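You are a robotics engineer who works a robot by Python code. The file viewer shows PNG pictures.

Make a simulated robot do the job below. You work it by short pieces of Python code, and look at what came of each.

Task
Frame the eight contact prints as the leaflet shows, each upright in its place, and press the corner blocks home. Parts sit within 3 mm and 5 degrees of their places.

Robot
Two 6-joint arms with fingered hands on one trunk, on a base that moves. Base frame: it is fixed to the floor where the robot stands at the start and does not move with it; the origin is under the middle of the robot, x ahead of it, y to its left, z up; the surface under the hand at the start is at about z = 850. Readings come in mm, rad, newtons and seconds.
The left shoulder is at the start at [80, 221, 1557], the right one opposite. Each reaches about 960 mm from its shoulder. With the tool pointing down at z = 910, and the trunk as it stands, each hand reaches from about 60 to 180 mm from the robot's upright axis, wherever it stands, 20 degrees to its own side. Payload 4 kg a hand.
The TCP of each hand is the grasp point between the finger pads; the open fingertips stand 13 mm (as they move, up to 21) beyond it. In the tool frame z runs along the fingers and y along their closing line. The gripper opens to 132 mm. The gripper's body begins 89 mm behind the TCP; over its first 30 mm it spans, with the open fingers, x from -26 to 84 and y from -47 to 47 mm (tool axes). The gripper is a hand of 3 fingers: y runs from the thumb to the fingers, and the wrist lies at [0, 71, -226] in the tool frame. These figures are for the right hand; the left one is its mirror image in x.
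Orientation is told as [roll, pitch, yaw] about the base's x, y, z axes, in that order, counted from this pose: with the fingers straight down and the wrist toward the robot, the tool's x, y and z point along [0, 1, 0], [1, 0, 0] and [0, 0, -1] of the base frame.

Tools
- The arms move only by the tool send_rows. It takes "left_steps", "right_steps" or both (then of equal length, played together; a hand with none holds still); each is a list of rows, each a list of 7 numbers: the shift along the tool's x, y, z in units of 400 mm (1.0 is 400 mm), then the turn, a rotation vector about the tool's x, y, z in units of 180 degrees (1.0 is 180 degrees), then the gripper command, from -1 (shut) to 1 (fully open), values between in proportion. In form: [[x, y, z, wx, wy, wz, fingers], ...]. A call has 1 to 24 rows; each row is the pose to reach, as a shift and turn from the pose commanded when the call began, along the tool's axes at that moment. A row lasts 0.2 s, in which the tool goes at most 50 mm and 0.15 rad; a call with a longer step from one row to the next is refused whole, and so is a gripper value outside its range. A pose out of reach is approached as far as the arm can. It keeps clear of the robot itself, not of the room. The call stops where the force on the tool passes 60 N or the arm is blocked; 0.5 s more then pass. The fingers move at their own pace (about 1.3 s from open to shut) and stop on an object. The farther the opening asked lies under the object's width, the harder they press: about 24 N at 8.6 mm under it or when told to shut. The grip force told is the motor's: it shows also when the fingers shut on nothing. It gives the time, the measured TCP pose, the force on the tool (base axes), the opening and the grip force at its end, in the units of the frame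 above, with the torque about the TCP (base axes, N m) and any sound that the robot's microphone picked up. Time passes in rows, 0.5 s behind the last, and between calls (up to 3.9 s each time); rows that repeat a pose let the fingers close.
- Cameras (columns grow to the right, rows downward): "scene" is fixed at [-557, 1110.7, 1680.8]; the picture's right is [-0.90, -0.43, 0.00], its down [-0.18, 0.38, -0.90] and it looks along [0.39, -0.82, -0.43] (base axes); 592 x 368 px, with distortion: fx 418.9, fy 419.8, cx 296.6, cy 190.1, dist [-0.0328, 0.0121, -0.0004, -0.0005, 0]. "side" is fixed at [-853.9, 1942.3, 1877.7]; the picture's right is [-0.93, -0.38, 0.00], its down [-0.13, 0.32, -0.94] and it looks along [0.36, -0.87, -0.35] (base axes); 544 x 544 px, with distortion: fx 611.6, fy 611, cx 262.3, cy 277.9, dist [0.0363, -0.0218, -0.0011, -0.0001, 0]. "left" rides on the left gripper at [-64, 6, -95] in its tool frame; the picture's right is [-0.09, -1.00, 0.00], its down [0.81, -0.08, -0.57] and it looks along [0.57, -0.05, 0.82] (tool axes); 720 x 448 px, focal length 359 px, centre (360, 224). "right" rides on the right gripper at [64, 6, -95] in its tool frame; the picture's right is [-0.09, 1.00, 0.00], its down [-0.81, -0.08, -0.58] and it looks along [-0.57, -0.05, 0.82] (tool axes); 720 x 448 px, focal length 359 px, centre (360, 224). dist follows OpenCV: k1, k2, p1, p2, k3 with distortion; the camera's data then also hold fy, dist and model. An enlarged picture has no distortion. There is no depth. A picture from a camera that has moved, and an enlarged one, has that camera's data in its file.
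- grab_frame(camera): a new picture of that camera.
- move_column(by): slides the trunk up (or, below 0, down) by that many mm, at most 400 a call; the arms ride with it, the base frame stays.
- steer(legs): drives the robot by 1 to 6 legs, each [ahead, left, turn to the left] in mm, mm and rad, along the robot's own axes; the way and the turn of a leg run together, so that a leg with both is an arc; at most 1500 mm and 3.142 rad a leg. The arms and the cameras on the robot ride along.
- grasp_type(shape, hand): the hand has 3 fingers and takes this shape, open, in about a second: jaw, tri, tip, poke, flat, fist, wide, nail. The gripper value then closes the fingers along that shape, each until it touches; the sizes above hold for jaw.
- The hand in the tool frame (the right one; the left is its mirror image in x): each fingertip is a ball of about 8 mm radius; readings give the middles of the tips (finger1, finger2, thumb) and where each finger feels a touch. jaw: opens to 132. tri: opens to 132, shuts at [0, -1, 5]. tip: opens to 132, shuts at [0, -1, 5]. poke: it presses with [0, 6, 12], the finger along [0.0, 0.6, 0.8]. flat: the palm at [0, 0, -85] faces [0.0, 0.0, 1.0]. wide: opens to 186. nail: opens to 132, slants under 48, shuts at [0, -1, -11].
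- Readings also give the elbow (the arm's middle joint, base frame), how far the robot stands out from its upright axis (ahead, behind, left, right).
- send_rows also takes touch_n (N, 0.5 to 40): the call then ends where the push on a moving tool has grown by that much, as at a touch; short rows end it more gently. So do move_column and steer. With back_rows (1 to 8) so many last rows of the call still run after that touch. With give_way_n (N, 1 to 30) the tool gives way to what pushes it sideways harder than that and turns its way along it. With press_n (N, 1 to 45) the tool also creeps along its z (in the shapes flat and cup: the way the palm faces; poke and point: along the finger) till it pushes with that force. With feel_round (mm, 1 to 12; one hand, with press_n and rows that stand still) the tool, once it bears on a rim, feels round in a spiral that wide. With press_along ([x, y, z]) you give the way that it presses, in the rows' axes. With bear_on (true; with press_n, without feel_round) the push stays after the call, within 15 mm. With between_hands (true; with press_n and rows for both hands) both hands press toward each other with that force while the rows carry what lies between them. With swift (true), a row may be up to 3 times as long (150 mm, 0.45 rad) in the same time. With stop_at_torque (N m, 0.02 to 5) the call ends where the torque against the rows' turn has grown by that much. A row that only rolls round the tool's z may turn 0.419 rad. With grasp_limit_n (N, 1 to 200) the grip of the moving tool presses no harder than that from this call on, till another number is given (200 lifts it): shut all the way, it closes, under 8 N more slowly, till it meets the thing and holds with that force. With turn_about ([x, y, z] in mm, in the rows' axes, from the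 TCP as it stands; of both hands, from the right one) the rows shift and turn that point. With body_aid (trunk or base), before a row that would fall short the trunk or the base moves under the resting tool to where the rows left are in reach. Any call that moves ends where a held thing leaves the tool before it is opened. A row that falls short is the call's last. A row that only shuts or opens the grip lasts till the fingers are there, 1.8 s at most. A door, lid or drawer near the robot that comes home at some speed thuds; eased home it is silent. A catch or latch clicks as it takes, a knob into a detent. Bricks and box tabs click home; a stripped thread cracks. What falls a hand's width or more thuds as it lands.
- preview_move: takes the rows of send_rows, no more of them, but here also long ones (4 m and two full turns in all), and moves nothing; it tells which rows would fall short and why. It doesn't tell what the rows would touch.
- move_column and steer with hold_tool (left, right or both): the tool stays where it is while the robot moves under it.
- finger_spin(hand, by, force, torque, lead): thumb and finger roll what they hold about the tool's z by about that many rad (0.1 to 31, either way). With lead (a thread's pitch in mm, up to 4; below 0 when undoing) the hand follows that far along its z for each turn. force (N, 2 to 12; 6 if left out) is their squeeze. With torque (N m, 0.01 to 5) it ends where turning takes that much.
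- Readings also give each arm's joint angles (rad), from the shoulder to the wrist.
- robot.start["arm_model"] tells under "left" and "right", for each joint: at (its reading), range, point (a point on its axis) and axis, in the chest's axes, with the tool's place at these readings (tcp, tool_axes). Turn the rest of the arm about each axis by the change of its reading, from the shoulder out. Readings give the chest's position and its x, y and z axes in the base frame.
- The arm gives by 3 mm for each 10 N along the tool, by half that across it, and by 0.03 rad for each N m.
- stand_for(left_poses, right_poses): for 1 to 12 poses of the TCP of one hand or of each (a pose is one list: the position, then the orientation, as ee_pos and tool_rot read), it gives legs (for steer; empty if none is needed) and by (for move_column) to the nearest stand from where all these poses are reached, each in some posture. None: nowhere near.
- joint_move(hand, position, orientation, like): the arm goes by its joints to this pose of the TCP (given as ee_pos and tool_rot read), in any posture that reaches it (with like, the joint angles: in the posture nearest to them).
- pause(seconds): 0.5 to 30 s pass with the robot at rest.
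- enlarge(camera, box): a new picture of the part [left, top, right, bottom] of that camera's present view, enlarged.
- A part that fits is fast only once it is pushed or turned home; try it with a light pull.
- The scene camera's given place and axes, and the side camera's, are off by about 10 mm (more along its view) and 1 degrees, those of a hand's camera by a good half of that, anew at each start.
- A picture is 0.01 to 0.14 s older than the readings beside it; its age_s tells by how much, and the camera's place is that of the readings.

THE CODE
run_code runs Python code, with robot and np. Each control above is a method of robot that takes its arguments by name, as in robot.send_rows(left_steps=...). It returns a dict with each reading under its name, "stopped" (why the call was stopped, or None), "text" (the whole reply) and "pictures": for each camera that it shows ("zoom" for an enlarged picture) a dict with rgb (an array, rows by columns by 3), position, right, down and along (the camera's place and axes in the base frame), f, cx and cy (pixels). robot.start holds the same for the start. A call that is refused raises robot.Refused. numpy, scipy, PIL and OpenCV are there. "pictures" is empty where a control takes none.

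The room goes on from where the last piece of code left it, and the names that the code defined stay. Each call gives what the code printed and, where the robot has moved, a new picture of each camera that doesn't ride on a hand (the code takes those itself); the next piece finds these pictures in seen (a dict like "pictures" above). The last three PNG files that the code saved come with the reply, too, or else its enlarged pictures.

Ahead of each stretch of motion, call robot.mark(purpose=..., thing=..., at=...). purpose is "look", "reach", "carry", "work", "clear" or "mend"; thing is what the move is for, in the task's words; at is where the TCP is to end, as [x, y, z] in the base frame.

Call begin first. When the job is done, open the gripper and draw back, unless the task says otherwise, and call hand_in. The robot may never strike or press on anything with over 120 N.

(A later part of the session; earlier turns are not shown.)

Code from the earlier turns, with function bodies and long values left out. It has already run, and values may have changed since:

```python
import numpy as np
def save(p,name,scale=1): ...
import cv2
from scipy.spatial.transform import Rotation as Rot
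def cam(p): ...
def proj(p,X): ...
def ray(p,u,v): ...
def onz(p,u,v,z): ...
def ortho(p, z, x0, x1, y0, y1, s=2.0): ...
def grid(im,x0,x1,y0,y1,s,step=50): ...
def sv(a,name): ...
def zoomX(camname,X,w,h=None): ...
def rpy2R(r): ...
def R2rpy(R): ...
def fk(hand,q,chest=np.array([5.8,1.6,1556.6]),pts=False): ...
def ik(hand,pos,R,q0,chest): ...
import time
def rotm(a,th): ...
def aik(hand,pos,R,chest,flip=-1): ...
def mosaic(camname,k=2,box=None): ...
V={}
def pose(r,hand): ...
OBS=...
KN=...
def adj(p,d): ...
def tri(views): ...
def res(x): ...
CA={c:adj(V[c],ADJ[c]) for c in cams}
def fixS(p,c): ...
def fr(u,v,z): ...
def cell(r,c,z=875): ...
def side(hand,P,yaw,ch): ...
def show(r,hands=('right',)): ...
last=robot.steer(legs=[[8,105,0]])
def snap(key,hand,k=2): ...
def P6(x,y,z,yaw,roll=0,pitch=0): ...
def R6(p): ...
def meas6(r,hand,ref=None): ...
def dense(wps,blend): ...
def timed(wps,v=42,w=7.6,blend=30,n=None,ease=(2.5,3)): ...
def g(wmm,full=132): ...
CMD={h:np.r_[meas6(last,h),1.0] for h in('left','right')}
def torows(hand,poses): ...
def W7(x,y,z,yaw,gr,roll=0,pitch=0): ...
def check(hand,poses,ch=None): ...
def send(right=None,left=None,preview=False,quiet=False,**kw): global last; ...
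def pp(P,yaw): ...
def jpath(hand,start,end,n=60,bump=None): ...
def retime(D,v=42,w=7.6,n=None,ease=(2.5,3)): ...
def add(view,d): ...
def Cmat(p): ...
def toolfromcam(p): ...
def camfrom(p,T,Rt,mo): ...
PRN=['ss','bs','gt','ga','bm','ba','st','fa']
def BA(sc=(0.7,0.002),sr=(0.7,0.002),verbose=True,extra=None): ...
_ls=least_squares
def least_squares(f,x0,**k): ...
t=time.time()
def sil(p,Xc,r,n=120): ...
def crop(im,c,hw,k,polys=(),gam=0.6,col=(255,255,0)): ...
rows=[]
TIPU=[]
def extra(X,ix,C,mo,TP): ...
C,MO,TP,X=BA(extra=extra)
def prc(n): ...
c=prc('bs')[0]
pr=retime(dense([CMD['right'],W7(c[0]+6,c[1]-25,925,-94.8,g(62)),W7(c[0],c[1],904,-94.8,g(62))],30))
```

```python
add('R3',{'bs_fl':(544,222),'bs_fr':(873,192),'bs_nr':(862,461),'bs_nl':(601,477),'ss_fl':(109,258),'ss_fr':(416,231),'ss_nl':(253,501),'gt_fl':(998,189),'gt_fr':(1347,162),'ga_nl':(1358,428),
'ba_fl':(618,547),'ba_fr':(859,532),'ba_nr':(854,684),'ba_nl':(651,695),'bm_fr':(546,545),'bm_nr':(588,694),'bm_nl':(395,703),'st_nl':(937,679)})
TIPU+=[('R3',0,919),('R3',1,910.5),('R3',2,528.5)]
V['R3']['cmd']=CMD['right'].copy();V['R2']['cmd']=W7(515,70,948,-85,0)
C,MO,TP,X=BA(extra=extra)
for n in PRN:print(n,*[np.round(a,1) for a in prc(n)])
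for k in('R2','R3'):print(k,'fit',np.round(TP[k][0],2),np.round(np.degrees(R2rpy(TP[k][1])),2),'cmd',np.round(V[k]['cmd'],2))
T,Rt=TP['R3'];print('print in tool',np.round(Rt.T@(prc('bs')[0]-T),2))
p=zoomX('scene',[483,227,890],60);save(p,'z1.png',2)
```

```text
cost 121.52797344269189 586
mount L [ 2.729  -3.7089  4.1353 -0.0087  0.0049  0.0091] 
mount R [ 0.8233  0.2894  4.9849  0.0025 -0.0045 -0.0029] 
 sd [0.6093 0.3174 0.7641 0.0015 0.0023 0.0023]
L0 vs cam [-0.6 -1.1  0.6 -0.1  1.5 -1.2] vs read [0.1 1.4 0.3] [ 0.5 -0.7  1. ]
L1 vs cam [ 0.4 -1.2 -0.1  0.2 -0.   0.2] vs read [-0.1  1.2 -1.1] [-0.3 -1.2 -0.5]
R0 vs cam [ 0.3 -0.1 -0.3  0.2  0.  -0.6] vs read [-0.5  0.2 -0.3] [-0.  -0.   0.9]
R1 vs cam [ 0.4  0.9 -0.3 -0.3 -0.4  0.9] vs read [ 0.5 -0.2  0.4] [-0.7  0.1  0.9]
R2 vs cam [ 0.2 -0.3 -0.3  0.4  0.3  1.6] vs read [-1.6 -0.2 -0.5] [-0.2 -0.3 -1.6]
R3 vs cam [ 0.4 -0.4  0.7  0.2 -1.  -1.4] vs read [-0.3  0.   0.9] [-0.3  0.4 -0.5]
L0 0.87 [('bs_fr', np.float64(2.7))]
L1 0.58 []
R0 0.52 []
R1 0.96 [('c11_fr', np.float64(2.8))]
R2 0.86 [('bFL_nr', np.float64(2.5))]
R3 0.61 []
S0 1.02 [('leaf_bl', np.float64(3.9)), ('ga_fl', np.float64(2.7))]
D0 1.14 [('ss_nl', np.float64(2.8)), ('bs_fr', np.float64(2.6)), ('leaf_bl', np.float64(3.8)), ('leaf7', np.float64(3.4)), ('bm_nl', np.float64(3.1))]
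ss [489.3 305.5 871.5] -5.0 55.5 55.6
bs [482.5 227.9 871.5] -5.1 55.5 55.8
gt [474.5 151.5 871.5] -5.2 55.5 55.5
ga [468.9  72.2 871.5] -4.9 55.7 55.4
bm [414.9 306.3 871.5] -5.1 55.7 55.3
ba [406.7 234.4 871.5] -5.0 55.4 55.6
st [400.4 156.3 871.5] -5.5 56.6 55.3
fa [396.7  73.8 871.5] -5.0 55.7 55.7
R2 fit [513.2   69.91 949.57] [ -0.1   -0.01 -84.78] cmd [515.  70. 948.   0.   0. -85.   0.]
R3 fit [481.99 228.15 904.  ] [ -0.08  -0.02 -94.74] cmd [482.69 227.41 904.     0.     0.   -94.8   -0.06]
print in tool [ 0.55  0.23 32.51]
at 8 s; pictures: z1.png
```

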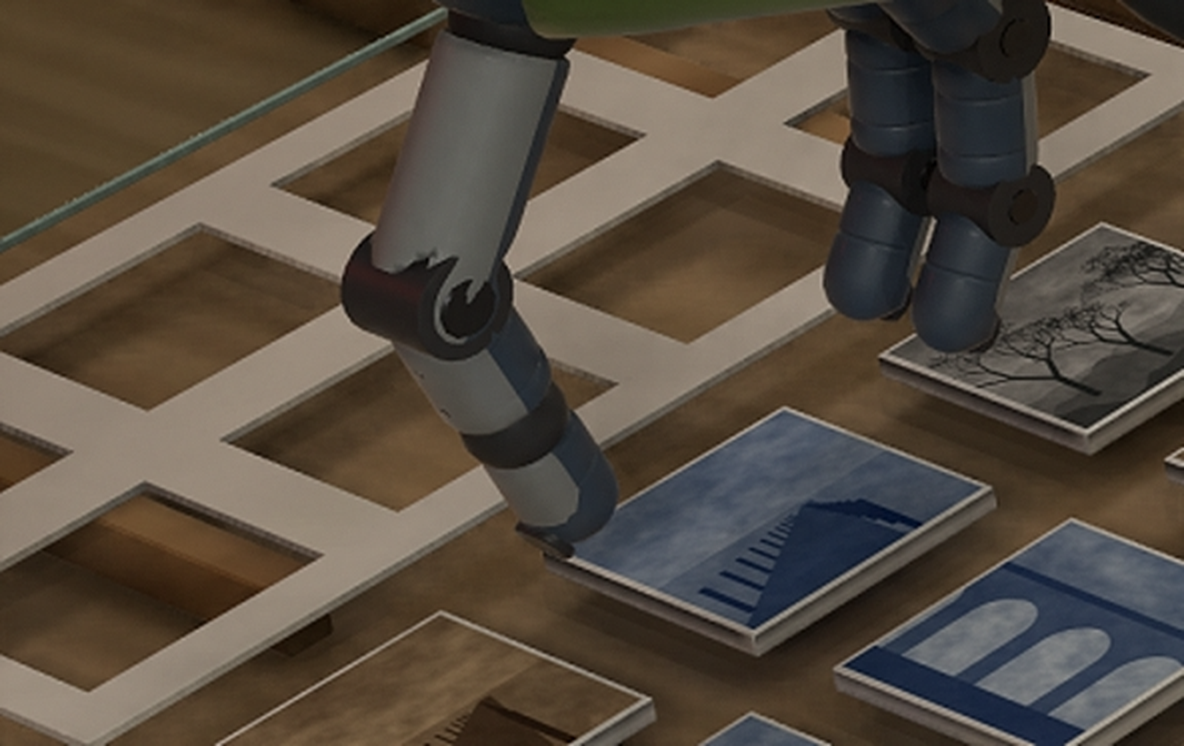

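```python
c0=CMD['right'].copy()
tg=W7(c0[0]+0.5,c0[1]-0.7,875.2,-95.1,g(58.8))
pr=[c0+(tg-c0)*np.r_[[s]*6,1] for s in(0.2,0.55,0.85,1.0)]
cl=tg.copy();cl[6]=g(44)
pr+=[tg,cl,cl]
send(right=pr,grasp_limit_n=6)
save(snap('R4','right'),'r.png');V['R4']['cmd']=CMD['right'].copy()
p=zoomX('scene',[483,227,880],60);save(p,'z1.png',2)
```

```text
right meas-cmd [-2.59 -0.31  1.3  -0.06  0.    0.1 ]
t 10.7 stopped None chest [9.8, 103.8, 1556.2] base [4.5, 98.2, 0.002]
  right [480.6, 226.4, 876.5] [ -0.06   0.   -95.  ] F [0.6, 0.0, -0.2] M [0.04, 0.04, 0.01] w 52.5 gf 6.1
   tips [[12.3, 34.3, 5.3], [-12.3, 34.0, 5.6], [-0.6, -35.7, 4.1]] q [-0.62, 0.295, 0.0, 1.075, 0.632, -0.97, 2.016]
  * left_mean force [0.16, 0.09, 0.04]
  * right_mean force [0.04, 0.1, 0.06]
  * right_touch [[11.6, 27.7, 4.8], [-12.0, 27.7, 5.7], [-0.3, -28.4, 4.0]]
  * right joints allow a turn about the tool's z of [0.698, -1.222]
R4 cam in tool [ 64.95   5.76 -96.17] [-0.0936  0.9956 -0.0005] [-0.5699 -0.0532  0.82  ]
at 11 s; pictures: scene, side, r.png, z1.png
```

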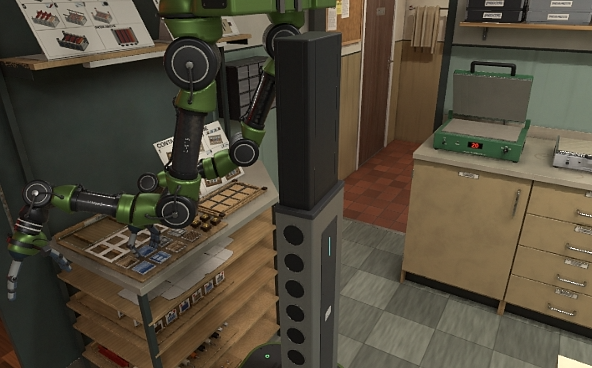

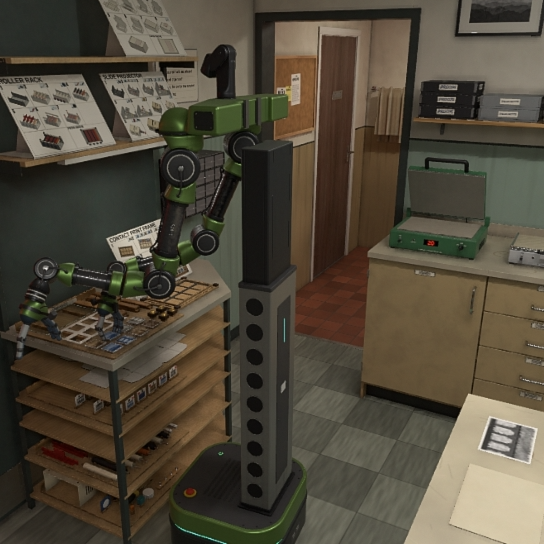

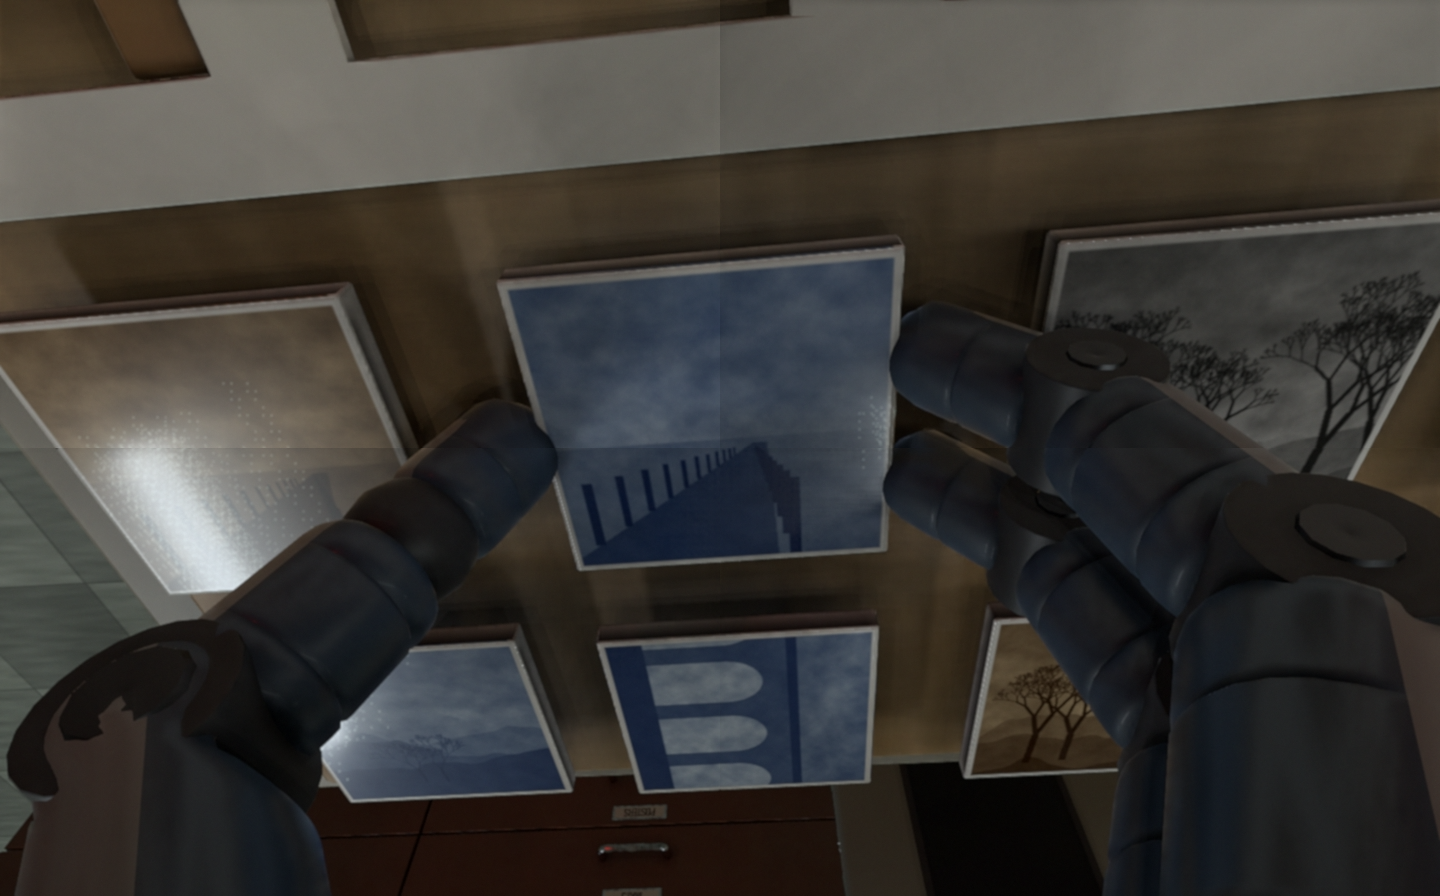

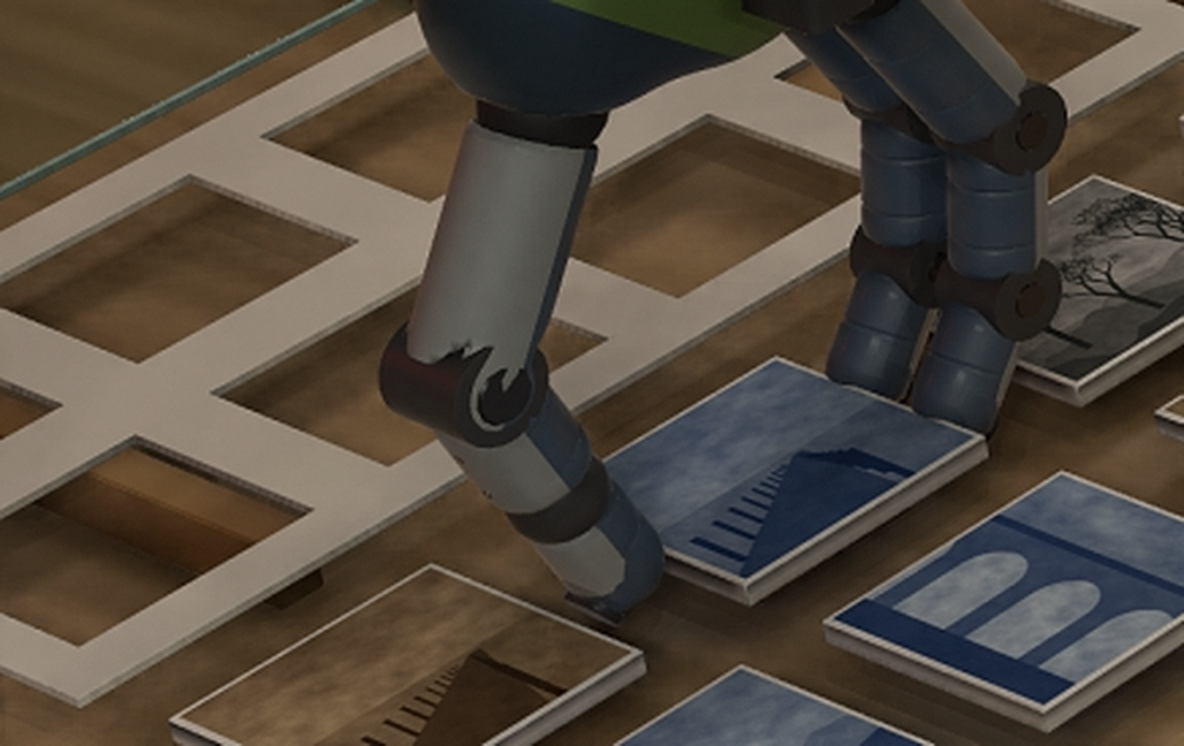

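```python
print(np.round(toolfromcam(V['R4'])[0],2),np.round(toolfromcam(V['R3'])[0],2),np.round(toolfromcam(V['R2'])[0],2))
c0=CMD['right'].copy();G=c0[6]
def at(c,**k):
    d=c.copy()
    for n,v in k.items(): d[{'x':0,'y':1,'z':2,'roll':3,'pitch':4,'yaw':5,'g':6}[n]]=v
    return d
tg=W7(514.5,-181.9,900,-95.5,G)
pr=retime(dense([c0,at(c0,z=922),at(tg,z=922),tg],[30,20]),ease=(3.5,3))
print(len(pr),check('right',pr))
robot.mark(purpose='carry',thing='blue pier print',at=[514.5,-181.9,880])
send(right=pr)
save(snap('R5','right'),'r.png');V['R5']['cmd']=CMD['right'].copy()
print(np.round(toolfromcam(V['R5'])[0],2))
```

```text
[481.77 226.64 877.54] [481.58 228.53 903.34] [512.98  70.18 949.89]
15 0.99/1.06 0.95/1.14 0.9/1.25 0.84/1.33 0.78/1.39 0.72/1.43 0.66/1.46 0.6/1.48 0.54/1.48 0.48/1.47 0.42/1.45 0.37/1.42 0.34/1.38 0.36/1.31 0.37/1.29
right meas-cmd [-1.2  -2.    0.4   0.06  0.17  0.05]
t 14.3 stopped None chest [11.5, 102.8, 1556.1] base [4.5, 98.2, 0.002]
  right [513.3, -183.9, 900.4] [  0.06   0.17 -95.45] F [0.1, 0.4, -0.4] M [0.02, -0.01, -0.02] w 52.5 gf 5.6
   tips [[12.3, 34.3, 5.3], [-12.3, 34.0, 5.6], [-0.6, -35.7, 4.1]] q [0.316, 0.171, 0.0, 1.314, 0.682, -1.646, 1.344]
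  * right_touch [[11.1, 28.4, 5.4], [-11.8, 27.8, 5.1], [0.9, -28.4, 3.8]]
  * right joints allow a turn about the tool's z of [1.396, -0.873]
R5 cam in tool [ 64.3    6.14 -95.85] [-0.0923  0.9957 -0.0002] [-0.5738 -0.053   0.8173]
[ 513.33 -183.96  901.44]
at 14 s; pictures: scene, side, r.png
```

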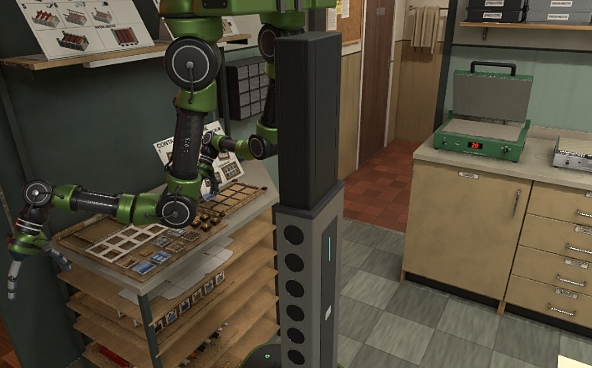

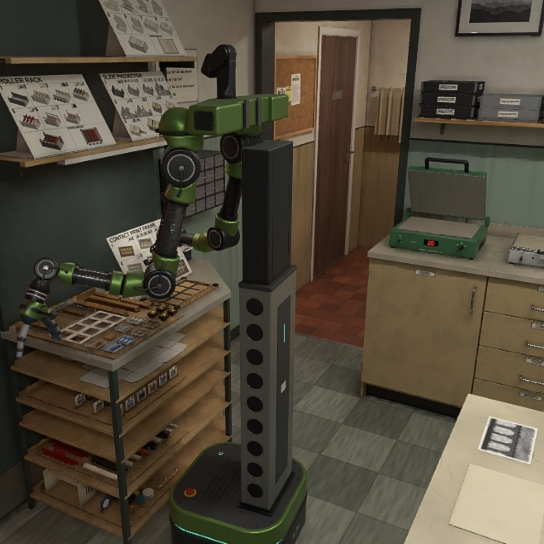

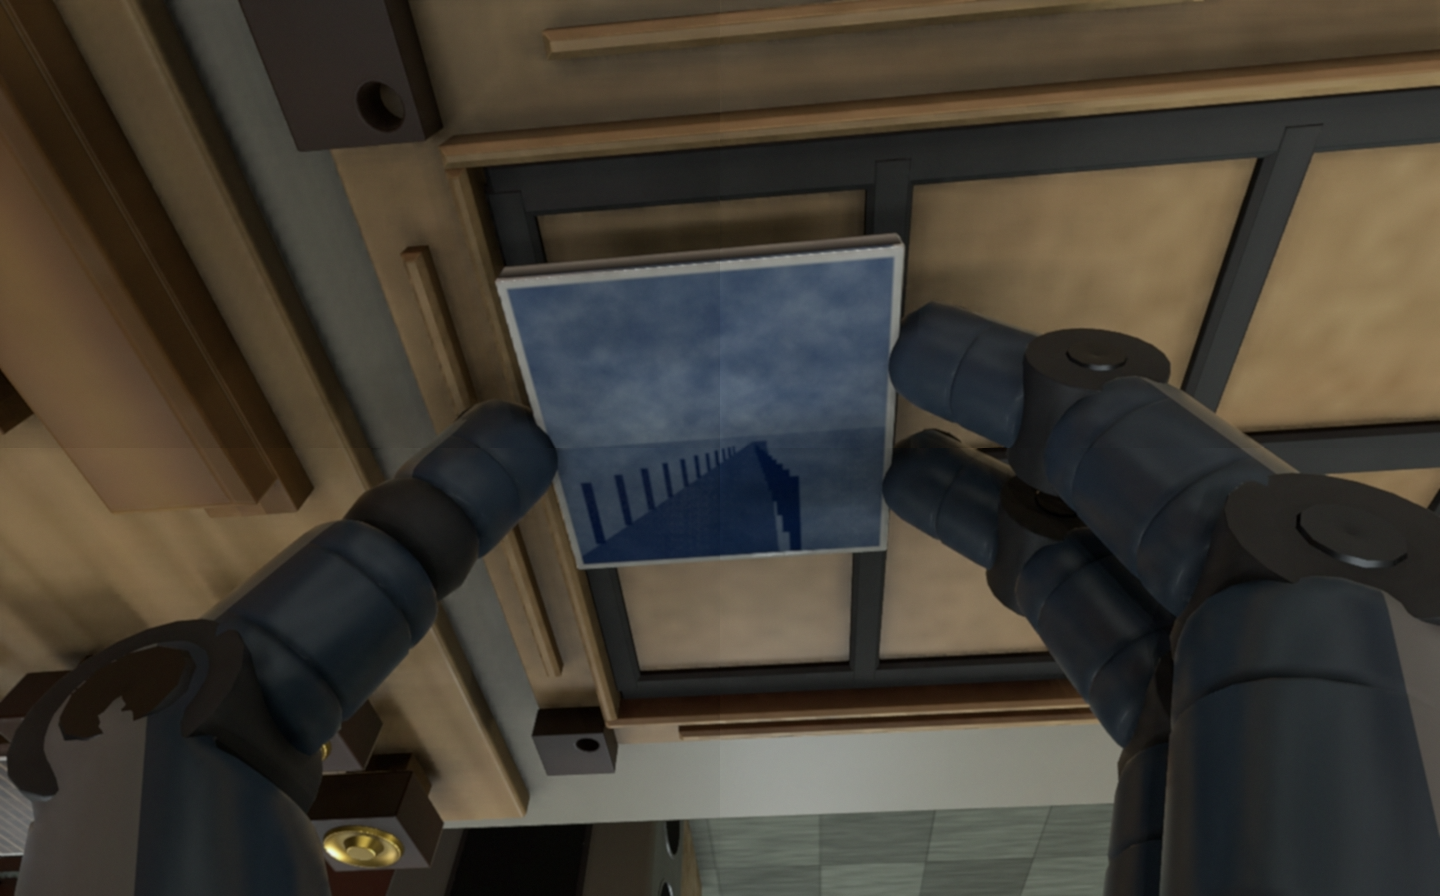

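```python
def bright(a,gam=0.65): return (255*(np.asarray(a)/255.)**gam).astype(np.uint8)
def zoom(camname,box): return robot.enlarge(camera=camname,box=[float(b) for b in box])['pictures']['zoom']
a=zoom('right',[170,40,290,114.67]);b=zoom('right',[390,50,510,124.67]);c=zoom('right',[260,305,380,379.67]);d=zoom('right',[580,35,700,109.67])
for z in(a,b,c,d):print(z['f'],z['cx'],z['cy'])
sv(np.vstack([np.hstack([bright(a['rgb']),bright(b['rgb'])]),np.hstack([bright(c['rgb']),bright(d['rgb'])])]),'z1.png')
ZZ=[a,b,c,d]
```

```text
2154.5 1139.7 1103.5
2154.5 -179.8 1043.5
2154.5 599.9 -485.8
2154.5 -1319.3 1133.5
at 14 s; pictures: z1.png
```

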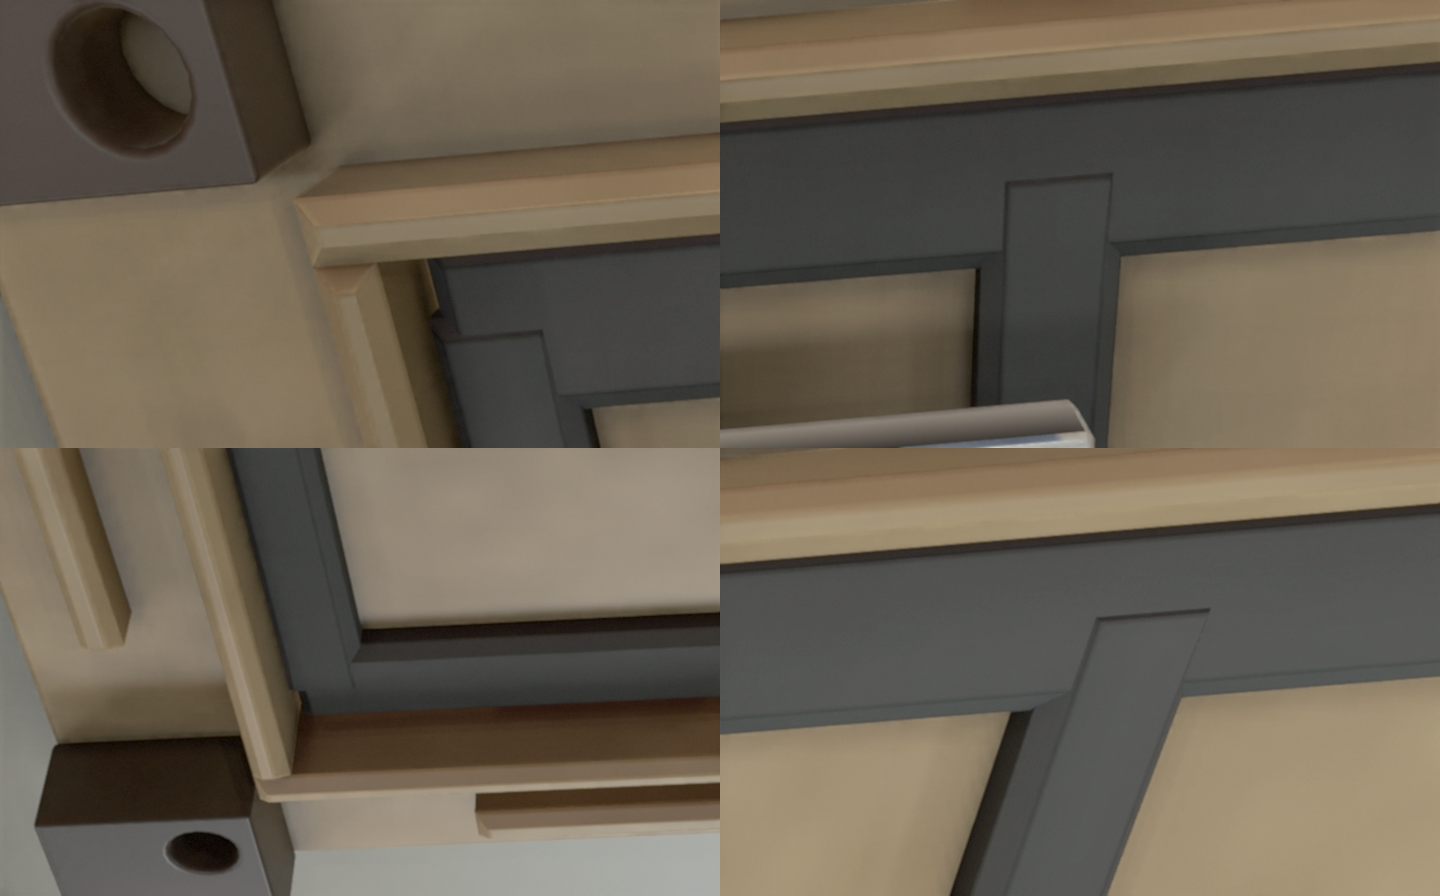

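```python
def z2m(z,uv,p): return (np.array(uv,float)-[z['cx'],z['cy']])*p['f']/z['f']+[p['cx'],p['cy']]
FP0=dict(x=468.6,y=-279.7,th=-5.5,z=862,hu=85,hv=145.5,hp=9,a=28.7,pu=69,pv=65.5,hr=3,ch=1,post=20,po=5)
FK_=list(FP0)
def fpt(f,u,v,z):
    t=np.radians(f['th']);return np.array([f['x']+u*np.cos(t)-v*np.sin(t),f['y']+u*np.sin(t)+v*np.cos(t),f['z']+z])
def fmodel(f,d):
    k=d[0]
    if k=='hole': return fpt(f,d[1]*f['hu'],d[2]*f['hv'],f['hp'])
    if k=='post': # su,sv, iu,iv (0 inner,1 outer), top
        return fpt(f,d[1]*(f['hu']-f['po']+d[3]*f['post']),d[2]*(f['hv']-f['po']+d[4]*f['post']),f['hp']*d[5])
    if k=='c':
        r,c,su,sv_,lv=d[1:];a=f['a']+(f['ch'] if lv==2 else 0);z=[0,f['hr']-f['ch'],f['hr']][lv]
        return fpt(f,(0.5-r)*f['pu']+su*a,(1.5-c)*f['pv']+sv_*a,z)
p5=V['R5'];a,b,c,d=ZZ
FO=[('R5',('hole',1,1),z2m(a,(123,79),p5)),('R5',('post',1,1,0,0,1),z2m(a,(257,182),p5)),('R5',('post',1,1,0,0,0),z2m(a,(311,143),p5)),('R5',('post',1,1,0,1,1),(297,151)),
('R5',('c',0,0,1,1,1),z2m(a,(583,408),p5)),('R5',('c',0,0,1,1,2),z2m(a,(560,396),p5)),('R5',('c',0,0,1,-1,1),z2m(b,(261,268),p5)),('R5',('c',0,0,1,-1,2),z2m(b,(283,251),p5)),
('R5',('c',0,1,1,1,1),z2m(b,(401,256),p5)),('R5',('c',0,1,1,1,2),z2m(b,(390,242),p5)),('R5',('c',1,0,-1,1,0),z2m(c,(362,180),p5)),('R5',('c',1,0,-1,1,2),z2m(c,(352,214),p5)),
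('R5',('hole',-1,1),z2m(c,(202,404),p5)),('R5',('post',-1,1,0,1,1),z2m(c,(37,378),p5)),('R5',('post',-1,1,0,1,0),z2m(c,(56,296),p5)),('R5',('post',-1,1,0,0,1),z2m(c,(252,370),p5)),
('R5',('c',0,1,1,-1,1),z2m(d,(312,261),p5)),('R5',('c',0,1,1,-1,2),z2m(d,(353,244),p5)),('R5',('c',1,0,-1,-1,0),(849,662)),('R5',('post',-1,1,1,1,1),(547,775)),('R5',('post',-1,1,1,0,1),(615,773)),
('R0',('hole',1,1),(671,452)),('R0',('hole',-1,1),(58,444)),('R0',('post',1,1,1,0,1),(726,467)),('R0',('post',1,1,0,0,1),(652,467)),('R0',('post',1,1,0,1,1),(651,403)),
('R0',('c',0,0,-1,-1,0),(452,612)),('R0',('c',0,1,-1,-1,0),(486,724)),('R0',('c',0,2,-1,-1,0),(511,810)),('R0',('c',0,3,-1,-1,0),(531,877)),('R0',('c',1,1,-1,-1,0),(310,722)),('R0',('c',1,2,-1,-1,0),(357,808)),('R0',('c',1,3,-1,-1,0),(394,876)),
('R1',('hole',1,1),(687,682)),('R1',('post',1,1,1,0,1),(730,691)),('R1',('c',0,0,-1,-1,0),(508,774)),('R1',('c',1,0,-1,-1,0),(344,772)),('R1',('c',1,1,-1,-1,0),(389,848)),
('S0',('hole',1,1),(912,442)),('S0',('hole',-1,1),(1087,496)),('S0',('hole',1,-1),(1162,302)),('S0',('hole',-1,-1),(1330,346)),('D0',('hole',-1,1),(1058,517)),('D0',('hole',1,-1),(1098,349)),('D0',('hole',-1,-1),(1283,386))]
for n in [n for n in OBS if n[0]=='c' or n[:2]=='h_' or n=='pFL_fr']: del OBS[n]
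add('R4',{'ss_fr':(337,297),'ss_nl':(170,594),'gt_fl':(1059,240),'ba_fl':(598,642),'ba_fr':(878,626),'ba_nr':(870,782),'ba_nl':(642,792),'bm_fr':(514,640),'bm_nr':(570,792),'bm_nl':(352,802),'st_nl':(966,777),'st_fl':(992,618)})
add('R5',{'kNR':(362,847),'s1_fnr':(297,512),'s1_fnl':(209,517)})
TIPU+=[('R5',0,889.5),('R5',1,883.5),('R5',2,558)]
def BA2(sc=(0.8,0.0015),sr=(0.8,0.0015),verbose=True):
    names=[n for n in OBS if len(OBS[n])>1]
    hv=sorted({c for n in names for c in OBS[n] if c[0] in 'LR'}|{o[0] for o in FO if o[0][0] in 'LR'});fv=['S0','D0']
    base={c:toolfromcam(V[c]) for c in hv}
    X0=np.array([X[n] if n in X else tri([(CA.get(c,V[c]),uv) for c,uv in OBS[n].items()]) for n in names])
    o1=24;o2=o1+6*len(hv);o3=o2+len(FK_);ix={n:i for i,n in enumerate(names)}
    byv={c:([ix[n] for n in names if c in OBS[n]],np.array([OBS[n][c] for n in names if c in OBS[n]],float)) for c in hv+fv}
    byv={c:v for c,v in byv.items() if len(v[0])}
    def unpack(x):
        C={c:adj(V[c],x[6*i:6*i+6]) for i,c in enumerate(fv)};mo={'left':x[12:18],'right':x[18:24]};TP={}
        for i,c in enumerate(hv):
            d=x[o1+6*i:o1+6*i+6];T=base[c][0]+d[:3];Rt=Rot.from_rotvec(d[3:]).as_matrix()@base[c][1]
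            TP[c]=(T,Rt);C[c]=camfrom(V[c],T,Rt,mo[V[c]['cam']])
        return C,mo,TP,dict(zip(FK_,x[o2:o3])),x[o3:].reshape(-1,3)
    grps=[[ix[n] for n in g_] for g_ in([n for n in names if n[:2] in PRN and n[2]=='_'],[n for n in names if n[:3]=='mat' or n[0]=='w'],[n for n in names if n[0]=='k'],[n for n in names if n[-4:-1]=='_fn'])]
    E=np.array([[ix[n+'_'+a_],ix[n+'_'+b_]] for n in PRN for a_,b_ in(('fl','fr'),('fr','nr'),('nr','nl'),('nl','fl'))])
    def res(x):
        C,mo,TP,f,X=unpack(x);r=[]
        for c,(ii,uv) in byv.items():
            w=np.array([3 if names[i] in KN else 1.2 for i in ii])[:,None]
            r.append(((proj(C[c],X[ii])-uv)/w).ravel())
        for c,d,uv in FO:r.append((proj(C[c],fmodel(f,d))[0]-uv)/1.)
        for n in KN:r.append((X[ix[n]]-KN[n])/2)
        for i in(0,1):r+=[x[6*i:6*i+3]/10,x[6*i+3:6*i+6]/.015]
        for m in mo.values():r+=[m[:3]/4,m[3:]/.008]
        for i,c in enumerate(hv):
            d=x[o1+6*i:o1+6*i+6];r+=[d[:3]/sc[0],d[3:]/sc[1],(TP[c][0]-V[c]['T'])/sr[0],Rot.from_matrix(TP[c][1]@V[c]['Rt'].T).as_rotvec()/sr[1]]
        for g_ in grps:z=X[g_,2];r.append((z-z.mean())/.15)
        r.append((np.linalg.norm(X[E[:,0]]-X[E[:,1]],axis=1)-55.8)/.5)
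        r.append(extra(X,ix,C,mo,TP))
        return np.concatenate(r)
    s=_ls(res,np.r_[np.zeros(o2),[FP0[k] for k in FK_],X0.ravel()],x_scale='jac',max_nfev=8)
    s=_ls(res,s.x,x_scale='jac',loss='soft_l1',f_scale=1.5,max_nfev=8)
    C,mo,TP,f,X_=unpack(s.x)
    cov=np.linalg.inv(s.jac.T@s.jac);sd=np.sqrt(np.diag(cov))
    print('cost',s.cost,len(s.fun));print('mount L',np.round(mo['left'],4),'\nmount R',np.round(mo['right'],4),'\n sd',np.round(sd[18:24],4))
    for i,c in enumerate(hv):print(c,'vs cam',np.round(s.x[o1+6*i:o1+6*i+6]*[1,1,1,1e3,1e3,1e3],1),'vs read',np.round(TP[c][0]-V[c]['T'],1),np.round(1e3*Rot.from_matrix(TP[c][1]@V[c]['Rt'].T).as_rotvec(),1),'vs cmd',np.round(TP[c][0]-V[c]['cmd'][:3],1) if 'cmd' in V[c] else '')
    for c,(ii,uv) in byv.items():
        e=np.linalg.norm(proj(C[c],X_[ii])-uv,axis=1);print(c,round(np.median(e),2),[(names[i],round(float(v),1)) for i,v in zip(ii,e) if v>3])
    print([(c,d,round(float(np.linalg.norm(proj(C[c],fmodel(f,d))[0]-uv)),1)) for c,d,uv in FO if np.linalg.norm(proj(C[c],fmodel(f,d))[0]-uv)>2])
    print({k:(round(float(v),2),round(float(e),2)) for (k,v),e in zip(f.items(),sd[o2:o3])})
    return C,mo,TP,f,dict(zip(names,X_))
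t=time.time();C,MO,TP,FR,X=BA2();print(time.time()-t)
def heldsq(p,T,Rt,uv,size=55.8):
    S=np.array([[1,-1,0],[1,1,0],[-1,1,0],[-1,-1,0]])*size/2
    def f(x): return (proj(p,T+(Rt@(x[:3]+S@Rot.from_rotvec(x[3:]).as_matrix().T).T).T)-uv).ravel()
    s=_ls(f,[0,0,4,0,0,0]);return s.x[:3],np.degrees(s.x[3:]),np.abs(s.fun).max()
print(heldsq(C['R5'],*TP['R5'],np.array([(497,281),(904,243),(886,549),(578,568)])))
T,Rt=TP['R5'];print('pocket in tool',Rt.T@(fpt(FR,FR['pu']/2,1.5*FR['pv'],0)-T),np.degrees(R2rpy(Rt)))
```

```text
cost 162.42327096571583 712
mount L [ 2.6603 -3.5011  4.1303 -0.0077  0.0055  0.0093] 
mount R [ 1.0004  0.3178  5.2551  0.0037 -0.0048 -0.0029] 
 sd [0.4332 0.2446 0.6726 0.001  0.0012 0.0017]
L0 vs cam [-0.6 -1.1  0.6 -0.1  1.3 -0.9] vs read [0.1 1.4 0.3] [ 0.5 -0.9  1.3] vs cmd 
L1 vs cam [ 0.4 -1.2 -0.1  0.1  0.2  0. ] vs read [-0.1  1.2 -1.1] [-0.3 -0.9 -0.6] vs cmd 
R0 vs cam [ 0.6  0.3  0.1 -0.4  0.4 -0.5] vs read [-0.2  0.6  0.1] [-0.6  0.3  0.9] vs cmd 
R1 vs cam [ 0.5  0.7 -0.2  0.4 -0.8  0.1] vs read [ 0.6 -0.3  0.5] [-0.  -0.3  0. ] vs cmd 
R2 vs cam [ 0.2 -0.3 -0.2  0.3  0.3  1.7] vs read [-1.7 -0.3 -0.4] [-0.2 -0.3 -1.5] vs cmd [-1.9 -0.2  1.7]
R3 vs cam [ 0.4 -0.5  1.2  0.2 -0.8 -1. ] vs read [-0.3 -0.1  1.5] [-0.3  0.6 -0.1] vs cmd [-0.7  0.6  0.6]
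R4 vs cam [-0.7  0.5 -1.   0.7  0.8  0.4] vs read [ 0.5  0.8 -0. ] [-0.1 -1.  -2.1] vs cmd [-2.1  0.4  1.3]
R5 vs cam [-0.2 -0.8 -1.2 -0.3 -1.5  1.6] vs read [-0.2 -0.9 -0.1] [0.1 1.3 0.4] vs cmd [-1.4 -2.9  0.3]
L0 0.76 []
L1 0.6 []
R0 0.74 []
R1 1.09 []
R2 0.9 []
R3 0.66 []
R4 0.88 []
R5 0.67 []
S0 1.08 [('leaf_bl', 4.2)]
D0 1.08 [('leaf_bl', 4.1), ('leaf7', 3.1), ('bm_nl', 3.5)]
[('R1', ('c', 1, 1, -1, -1, 0), 4.6), ('D0', ('hole', -1, 1), 2.3), ('D0', ('hole', 1, -1), 2.5)]
{'x': (467.13, 0.65), 'y': (-278.42, 0.69), 'th': (-5.81, 0.1), 'z': (861.78, 0.78), 'hu': (84.74, 0.21), 'hv': (145.81, 0.37), 'hp': (8.68, 0.21), 'a': (29.08, 0.1), 'pu': (70.2, 0.27), 'pv': (66.1, 0.2), 'hr': (2.38, 0.33), 'ch': (1.07, 0.08), 'post': (20.72, 0.14), 'po': (5.29, 0.1)}
29.264666318893433
(array([ 1.59612178, -0.19345117,  4.76059304]), array([ 0.19935525,  0.01247961, -0.13299817]), np.float64(1.1202898778685721))
pocket in tool [-1.13305529 -1.22949944 38.51162898] [ -0.01920286   0.16874461 -95.42971512]
at 14 s; pictures: none, as the robot has not moved
```

```python
FP0=dict(FR)
def tof(f,P):
    t=np.radians(f['th']);d=np.array(P)-[f['x'],f['y'],f['z']];return np.array([d[0]*np.cos(t)+d[1]*np.sin(t),-d[0]*np.sin(t)+d[1]*np.cos(t),d[2]])
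Pb=onz(C['R5'],*z2m(ZZ[0],(339,167),p5),FR['z']);print('rim outer corner',tof(FR,Pb))
for h in(7,8,9,10,11):print(h,np.round(tof(FR,onz(C['R5'],*z2m(ZZ[0],(298,200),p5),FR['z']+h)),1),np.round(tof(FR,onz(C['R5'],*z2m(ZZ[0],(376,264),p5),FR['z']+h)),1),np.round(tof(FR,onz(C['R5'],*z2m(ZZ[2],(291,327),p5),FR['z']+h)),1))
c0=CMD['right'].copy();Rc=R6(c0)
dxy=Rc@np.array([-2.7,-1.0,0])
tg=at(c0,x=c0[0]+dxy[0],y=c0[1]+dxy[1],yaw=c0[5]-0.45)
pr=[at(tg,z=z) for z in(895,890,887.5,885.5,884,882.5,881,879.5,878)]+[at(tg,z=878.8)]
pr[0]=(pr[0]+at(c0,z=895))/2
r=send(right=pr,touch_n=2.0,back_rows=1)
print(r['text'][:300])
save(snap('R6','right'),'r.png');print(np.round(toolfromcam(V['R6'])[0],2))
```

```text
rim outer corner [ 78.14858648 139.23830201   0.        ]
7 [ 78.  139.3   7. ] [ 74.4 136.1   7. ] [-75.8 136.2   7. ]
8 [ 78.2 138.9   8. ] [ 74.7 135.7   8. ] [-74.3 135.8   8. ]
9 [ 78.4 138.5   9. ] [ 74.9 135.4   9. ] [-72.9 135.4   9. ]
10 [ 78.6 138.1  10. ] [ 75.1 135.   10. ] [-71.4 135.1  10. ]
11 [ 78.7 137.7  11. ] [ 75.3 134.6  11. ] [-69.9 134.7  11. ]
right meas-cmd [-1.31 -0.95  6.5   0.06  0.17  0.44]
t 16.6 stopped None chest [11.5, 102.8, 1556.1] base [4.5, 98.2, 0.002]
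  right [510.6, -181.6, 885.3] [  0.06   0.17 -95.51] F [0.6, -0.6, -0.1] M [0.04, 0.03, 0.0] w 52.5 gf 5.4
   tips [[12.3, 34.3, 5.3], [-12.3, 34.0, 5.6], [-0.6, -35.7, 4.1]] q [0.314, 0.173, 0.0, 1.269, 0.682, -1.609, 1.319]
  * right_touch [[12.1, 28.1, 5.2], [-11.5, 27.5, 5.5], [-0.6, -27.9, 4.0]]
  * right joints allow a turn about the tool's z of [1.396, -1.047]
  * a touch in row 7; it went on from row 10 
time: 16.6
left_ee_pos: [459.8, 610.2, 1010.8]
left_tool_rot: [0.002, -0.004, -1.661]
left_contact_force: [0.0, -0.5, 0.6]
left_wrist_torque: [0.01, 0.0, 0.01]
left_gripper_width: 132.0
left_grip_force: 0.2
left_shape: jaw
left_fingertips: [[-11.7, 74.2, 5.0], [12.0, 74.3, 5.2], [0.3, -75.3, 4.0]]
l
R6 cam in tool [ 64.54   6.46 -94.96] [-0.0927  0.9957  0.    ] [-0.5729 -0.0534  0.8178]
[ 510.95 -181.97  885.37]
at 17 s; pictures: scene, side, r.png
```

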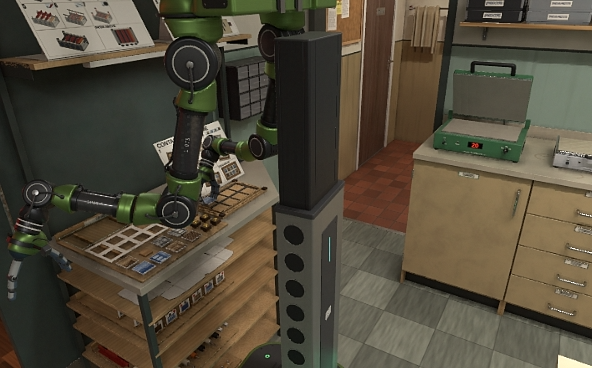

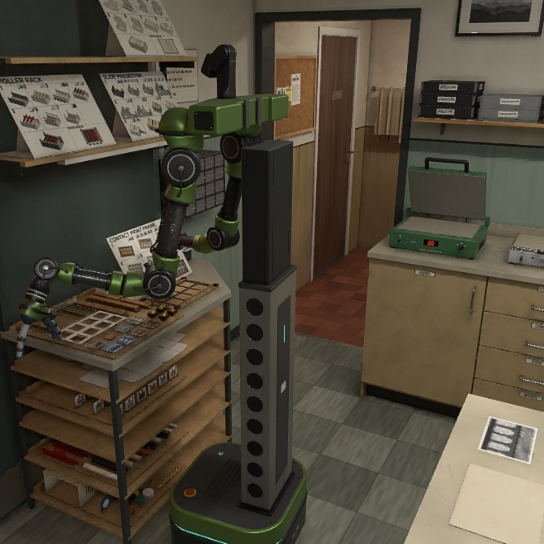

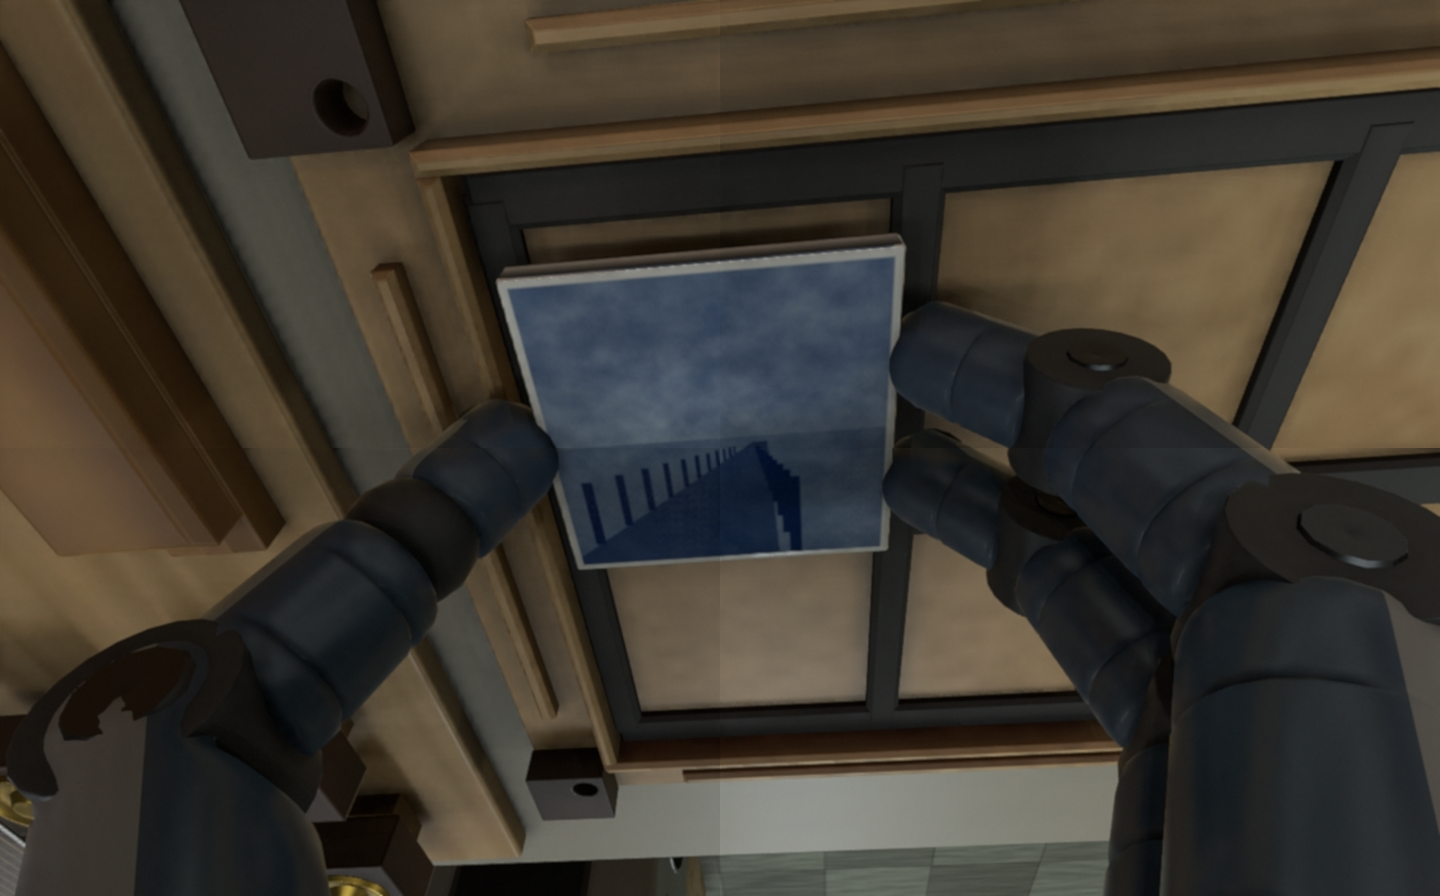

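```python
def resync(hand,p=None):
    m=meas6(last,hand,CMD[hand])
    if p is not None:
        T,Rt=toolfromcam(p);a=np.degrees(R2rpy(Rt));a[2]+=360*np.round((m[5]-a[2])/360);m=(m+np.r_[T,a])/2
    CMD[hand]=np.r_[m,CMD[hand][6]]
resync('right',V['R6']);print(CMD['right'])
from scipy.ndimage import map_coordinates,gaussian_filter
def view(p):
    T2,R2=toolfromcam(p);T=(T2+p['T'])/2
    Rt=Rot.from_rotvec(Rot.from_matrix(R2@p['Rt'].T).as_rotvec()/2).as_matrix()@p['Rt']
    q=camfrom(p,T,Rt,MO[p['cam']]);q['Tt']=T;q['Rtt']=Rt
    q['gray']=gaussian_filter(np.log(q['rgb'].astype(float).mean(2)+8),0.8);return q
FMASK=np.zeros((896,1440),np.uint8)
cv2.fillPoly(FMASK,[np.array([(566,440),(505,390),(435,395),(310,500),(170,610),(40,660),(0,720),(0,896),(335,896),(335,750),(445,620),(485,560),(566,480)]),
 np.array([(878,490),(883,360),(930,292),(990,290),(1210,325),(1220,375),(1330,465),(1440,480),(1440,896),(1100,896),(1100,720),(980,580)])],1)
def edgefit(p,segfn,x0,mask=None,search=(10,5,3),step=8,thr=0.03,prior=None,draw=None):
    x=np.array(x0,float);G=p['gray'];H,W=G.shape
    for sr in search:
        S=segfn(x);obs=[]
        for i,(A,B,Pin) in enumerate(S):   # Pin: a point on the bright side
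            if min((A-p['position'])@p['along'],(B-p['position'])@p['along'])<20: continue
            a,b,c=proj(p,[A,B,Pin]);L=np.linalg.norm(b-a)
            if L<12:continue
            tn=(b-a)/L;n=np.array([-tn[1],tn[0]]);n*=np.sign(n@(c-a))
            ts=np.linspace(.08,.92,int(min(60,max(3,L/step))));Q=proj(p,A+np.outer(ts,B-A));o=np.arange(-sr-1,sr+1.01,.5)
            for t_,q in zip(ts,Q):
                e1=q+n*o[0];e2=q+n*o[-1]
                if not(2<min(e1[0],e2[0]) and max(e1[0],e2[0])<W-3 and 2<min(e1[1],e2[1]) and max(e1[1],e2[1])<H-3):continue
                if mask is not None and(mask[int(e1[1]),int(e1[0])] or mask[int(e2[1]),int(e2[0])]):continue
                pr_=np.mean([map_coordinates(G,[q[1]+n[1]*o+tn[1]*k,q[0]+n[0]*o+tn[0]*k],order=1) for k in(-2,0,2)],0)
                gr=pr_[2:]-pr_[:-2];j=np.argmax(gr)
                if j==0 or j==len(gr)-1 or gr[j]<thr:continue
                den=gr[j-1]-2*gr[j]+gr[j+1];d=o[j+1]+.25*(gr[j-1]-gr[j+1])/den if den<0 else o[j+1]
                obs.append((i,t_,q+n*d,n))
        if len(obs)<6: print('too few edges');return x,None
        I=np.array([o_[0] for o_ in obs]);Ts=np.array([o_[1] for o_ in obs]);Q=np.array([o_[2] for o_ in obs]);N=np.array([o_[3] for o_ in obs])
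        def f(y):
            S_=segfn(y);A=np.array([s[0] for s in S_])[I];B=np.array([s[1] for s in S_])[I]
            r=((proj(p,A+(B-A)*Ts[:,None])-Q)*N).sum(1)
            return r if prior is None else np.r_[r,(y-np.array(x0))/np.array(prior)]
        s=_ls(f,x,loss='soft_l1',f_scale=.7,x_scale='jac');x=s.x
    e=np.abs(s.fun[:len(obs)])
    if draw is not None:
        for A,B,_ in segfn(x):
            if min((A-p['position'])@p['along'],(B-p['position'])@p['along'])>20: cv2.polylines(draw,[np.round(np.clip(proj(p,[A,B]),-1e5,1e5)*16).astype(np.int32)],False,(255,255,0),1,cv2.LINE_AA,4)
        for q,e_ in zip(Q,e):cv2.circle(draw,tuple(int(round(v)) for v in q),1,(0,255,0) if e_<1.5 else (255,0,0),-1)
    return x,(len(obs),round(float(np.median(e)),2),round(float(np.mean(e<1.5)),2))
def pocketsegs(p,cells):
    def fn(x):
        f=dict(FR);f['x'],f['y'],f['th'],f['z']=x;cu=tof(f,p['position']);S=[]
        for r,c in cells:
            uc,vc=(0.5-r)*f['pu'],(1.5-c)*f['pv']
            for ax,sg in((0,1),(0,-1),(1,1),(1,-1)):
                dist=sg*(cu[ax]-(uc,vc)[ax])-f['a'];tan=dist/cu[2]   # >0: camera beyond this wall
                a,z=(f['a'],0) if tan<0 else (f['a'],f['hr']-f['ch']) if tan<1 else (f['a']+f['ch'],f['hr'])
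                h=f['a']-2
                if ax==0:S.append((fpt(f,uc+sg*a,vc-h,z),fpt(f,uc+sg*a,vc+h,z),fpt(f,uc,vc,z)))
                else:S.append((fpt(f,uc-h,vc+sg*a,z),fpt(f,uc+h,vc+sg*a,z),fpt(f,uc,vc,z)))
        return S
    return fn
PS=55.8
def sqcorners(x,size=PS):
    R=Rot.from_euler('xyz',np.radians([x[4] if len(x)>4 else 0,x[5] if len(x)>5 else 0,x[3]])).as_matrix()
    return np.array(x[:3])+(np.array([[1,1,0],[1,-1,0],[-1,-1,0],[-1,1,0]])*size/2)@R.T
def sqsegs(x):
    P=sqcorners(x);return [(P[i],P[(i+1)%4],P.mean(0)) for i in range(4)]
def fitheld(p,draw=None,x0=None):
    T,Rt=p['Tt'],p['Rtt'];yaw=np.degrees(R2rpy(Rt))[2]
    c=T+Rt@np.array([1,-0.2,4.6] if x0 is None else x0)
    x,q=edgefit(p,sqsegs,[*c,yaw,0,0],FMASK,search=(16,8,3),prior=[5,5,3,5,3,3],draw=draw,thr=.06)
    return x,Rt.T@(x[:3]-T),x[3]-yaw,q
def fitframe(p,cells,held=None,draw=None,zfree=1.0):
    m=FMASK.copy()
    if held is not None:
        P=sqcorners(held,PS+1.5);P=np.vstack([P,P-[0,0,4.5]]);cv2.fillConvexPoly(m,cv2.convexHull(np.round(proj(p,P)).astype(np.int32)),1)
    x,q=edgefit(p,pocketsegs(p,cells),[FR['x'],FR['y'],FR['th'],FR['z']],m,search=(14,6,3),prior=[5,5,2,zfree],draw=draw,thr=.1)
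    f=dict(FR);f['x'],f['y'],f['th'],f['z']=x;return f,q
def cellc(f,r,c,z=0): return fpt(f,(0.5-r)*f['pu'],(1.5-c)*f['pv'],z)
ALLC=[(r,c) for r in(0,1) for c in range(4)]
for key in('R5','R6'):
    p=view(V[key]);im=bright(p['rgb'],.8)
    h,ht,dy,q=fitheld(p,im);f,q2=fitframe(p,ALLC,h,im)
    print(key,'held',np.round(h,2),np.round(ht,2),round(dy,2),q,'frame',[round(f[k],2) for k in('x','y','th','z')],q2,'pocket-print',np.round(cellc(f,0,0)-h[:3],2),round((f['th']-h[3]+45)%90-45,2))
sv(im,'r.png')
```

```text
[ 510.77403941 -181.78346452  885.33486284    0.00644414    0.17946739  -95.55637478   -0.33333333]
R5 held [ 515.26 -183.79  896.76  -95.5     0.34    0.35] [ 1.92 -0.31  4.15] -0.01 (109, 0.22, 0.99) frame [np.float64(467.37), np.float64(-277.3), np.float64(-5.89), np.float64(862.36)] (251, 0.21, 1.0) pocket-print [ -2.8    1.52 -34.41] -0.39
R6 held [ 512.84 -181.78  881.49  -95.57    0.53    0.4 ] [ 2.05 -0.19  3.85] -0.01 (125, 0.19, 0.99) frame [np.float64(467.52), np.float64(-277.27), np.float64(-5.71), np.float64(861.55)] (278, 0.31, 1.0) pocket-print [ -0.52  -0.33 -19.93] -0.15
at 17 s; pictures: r.png
```

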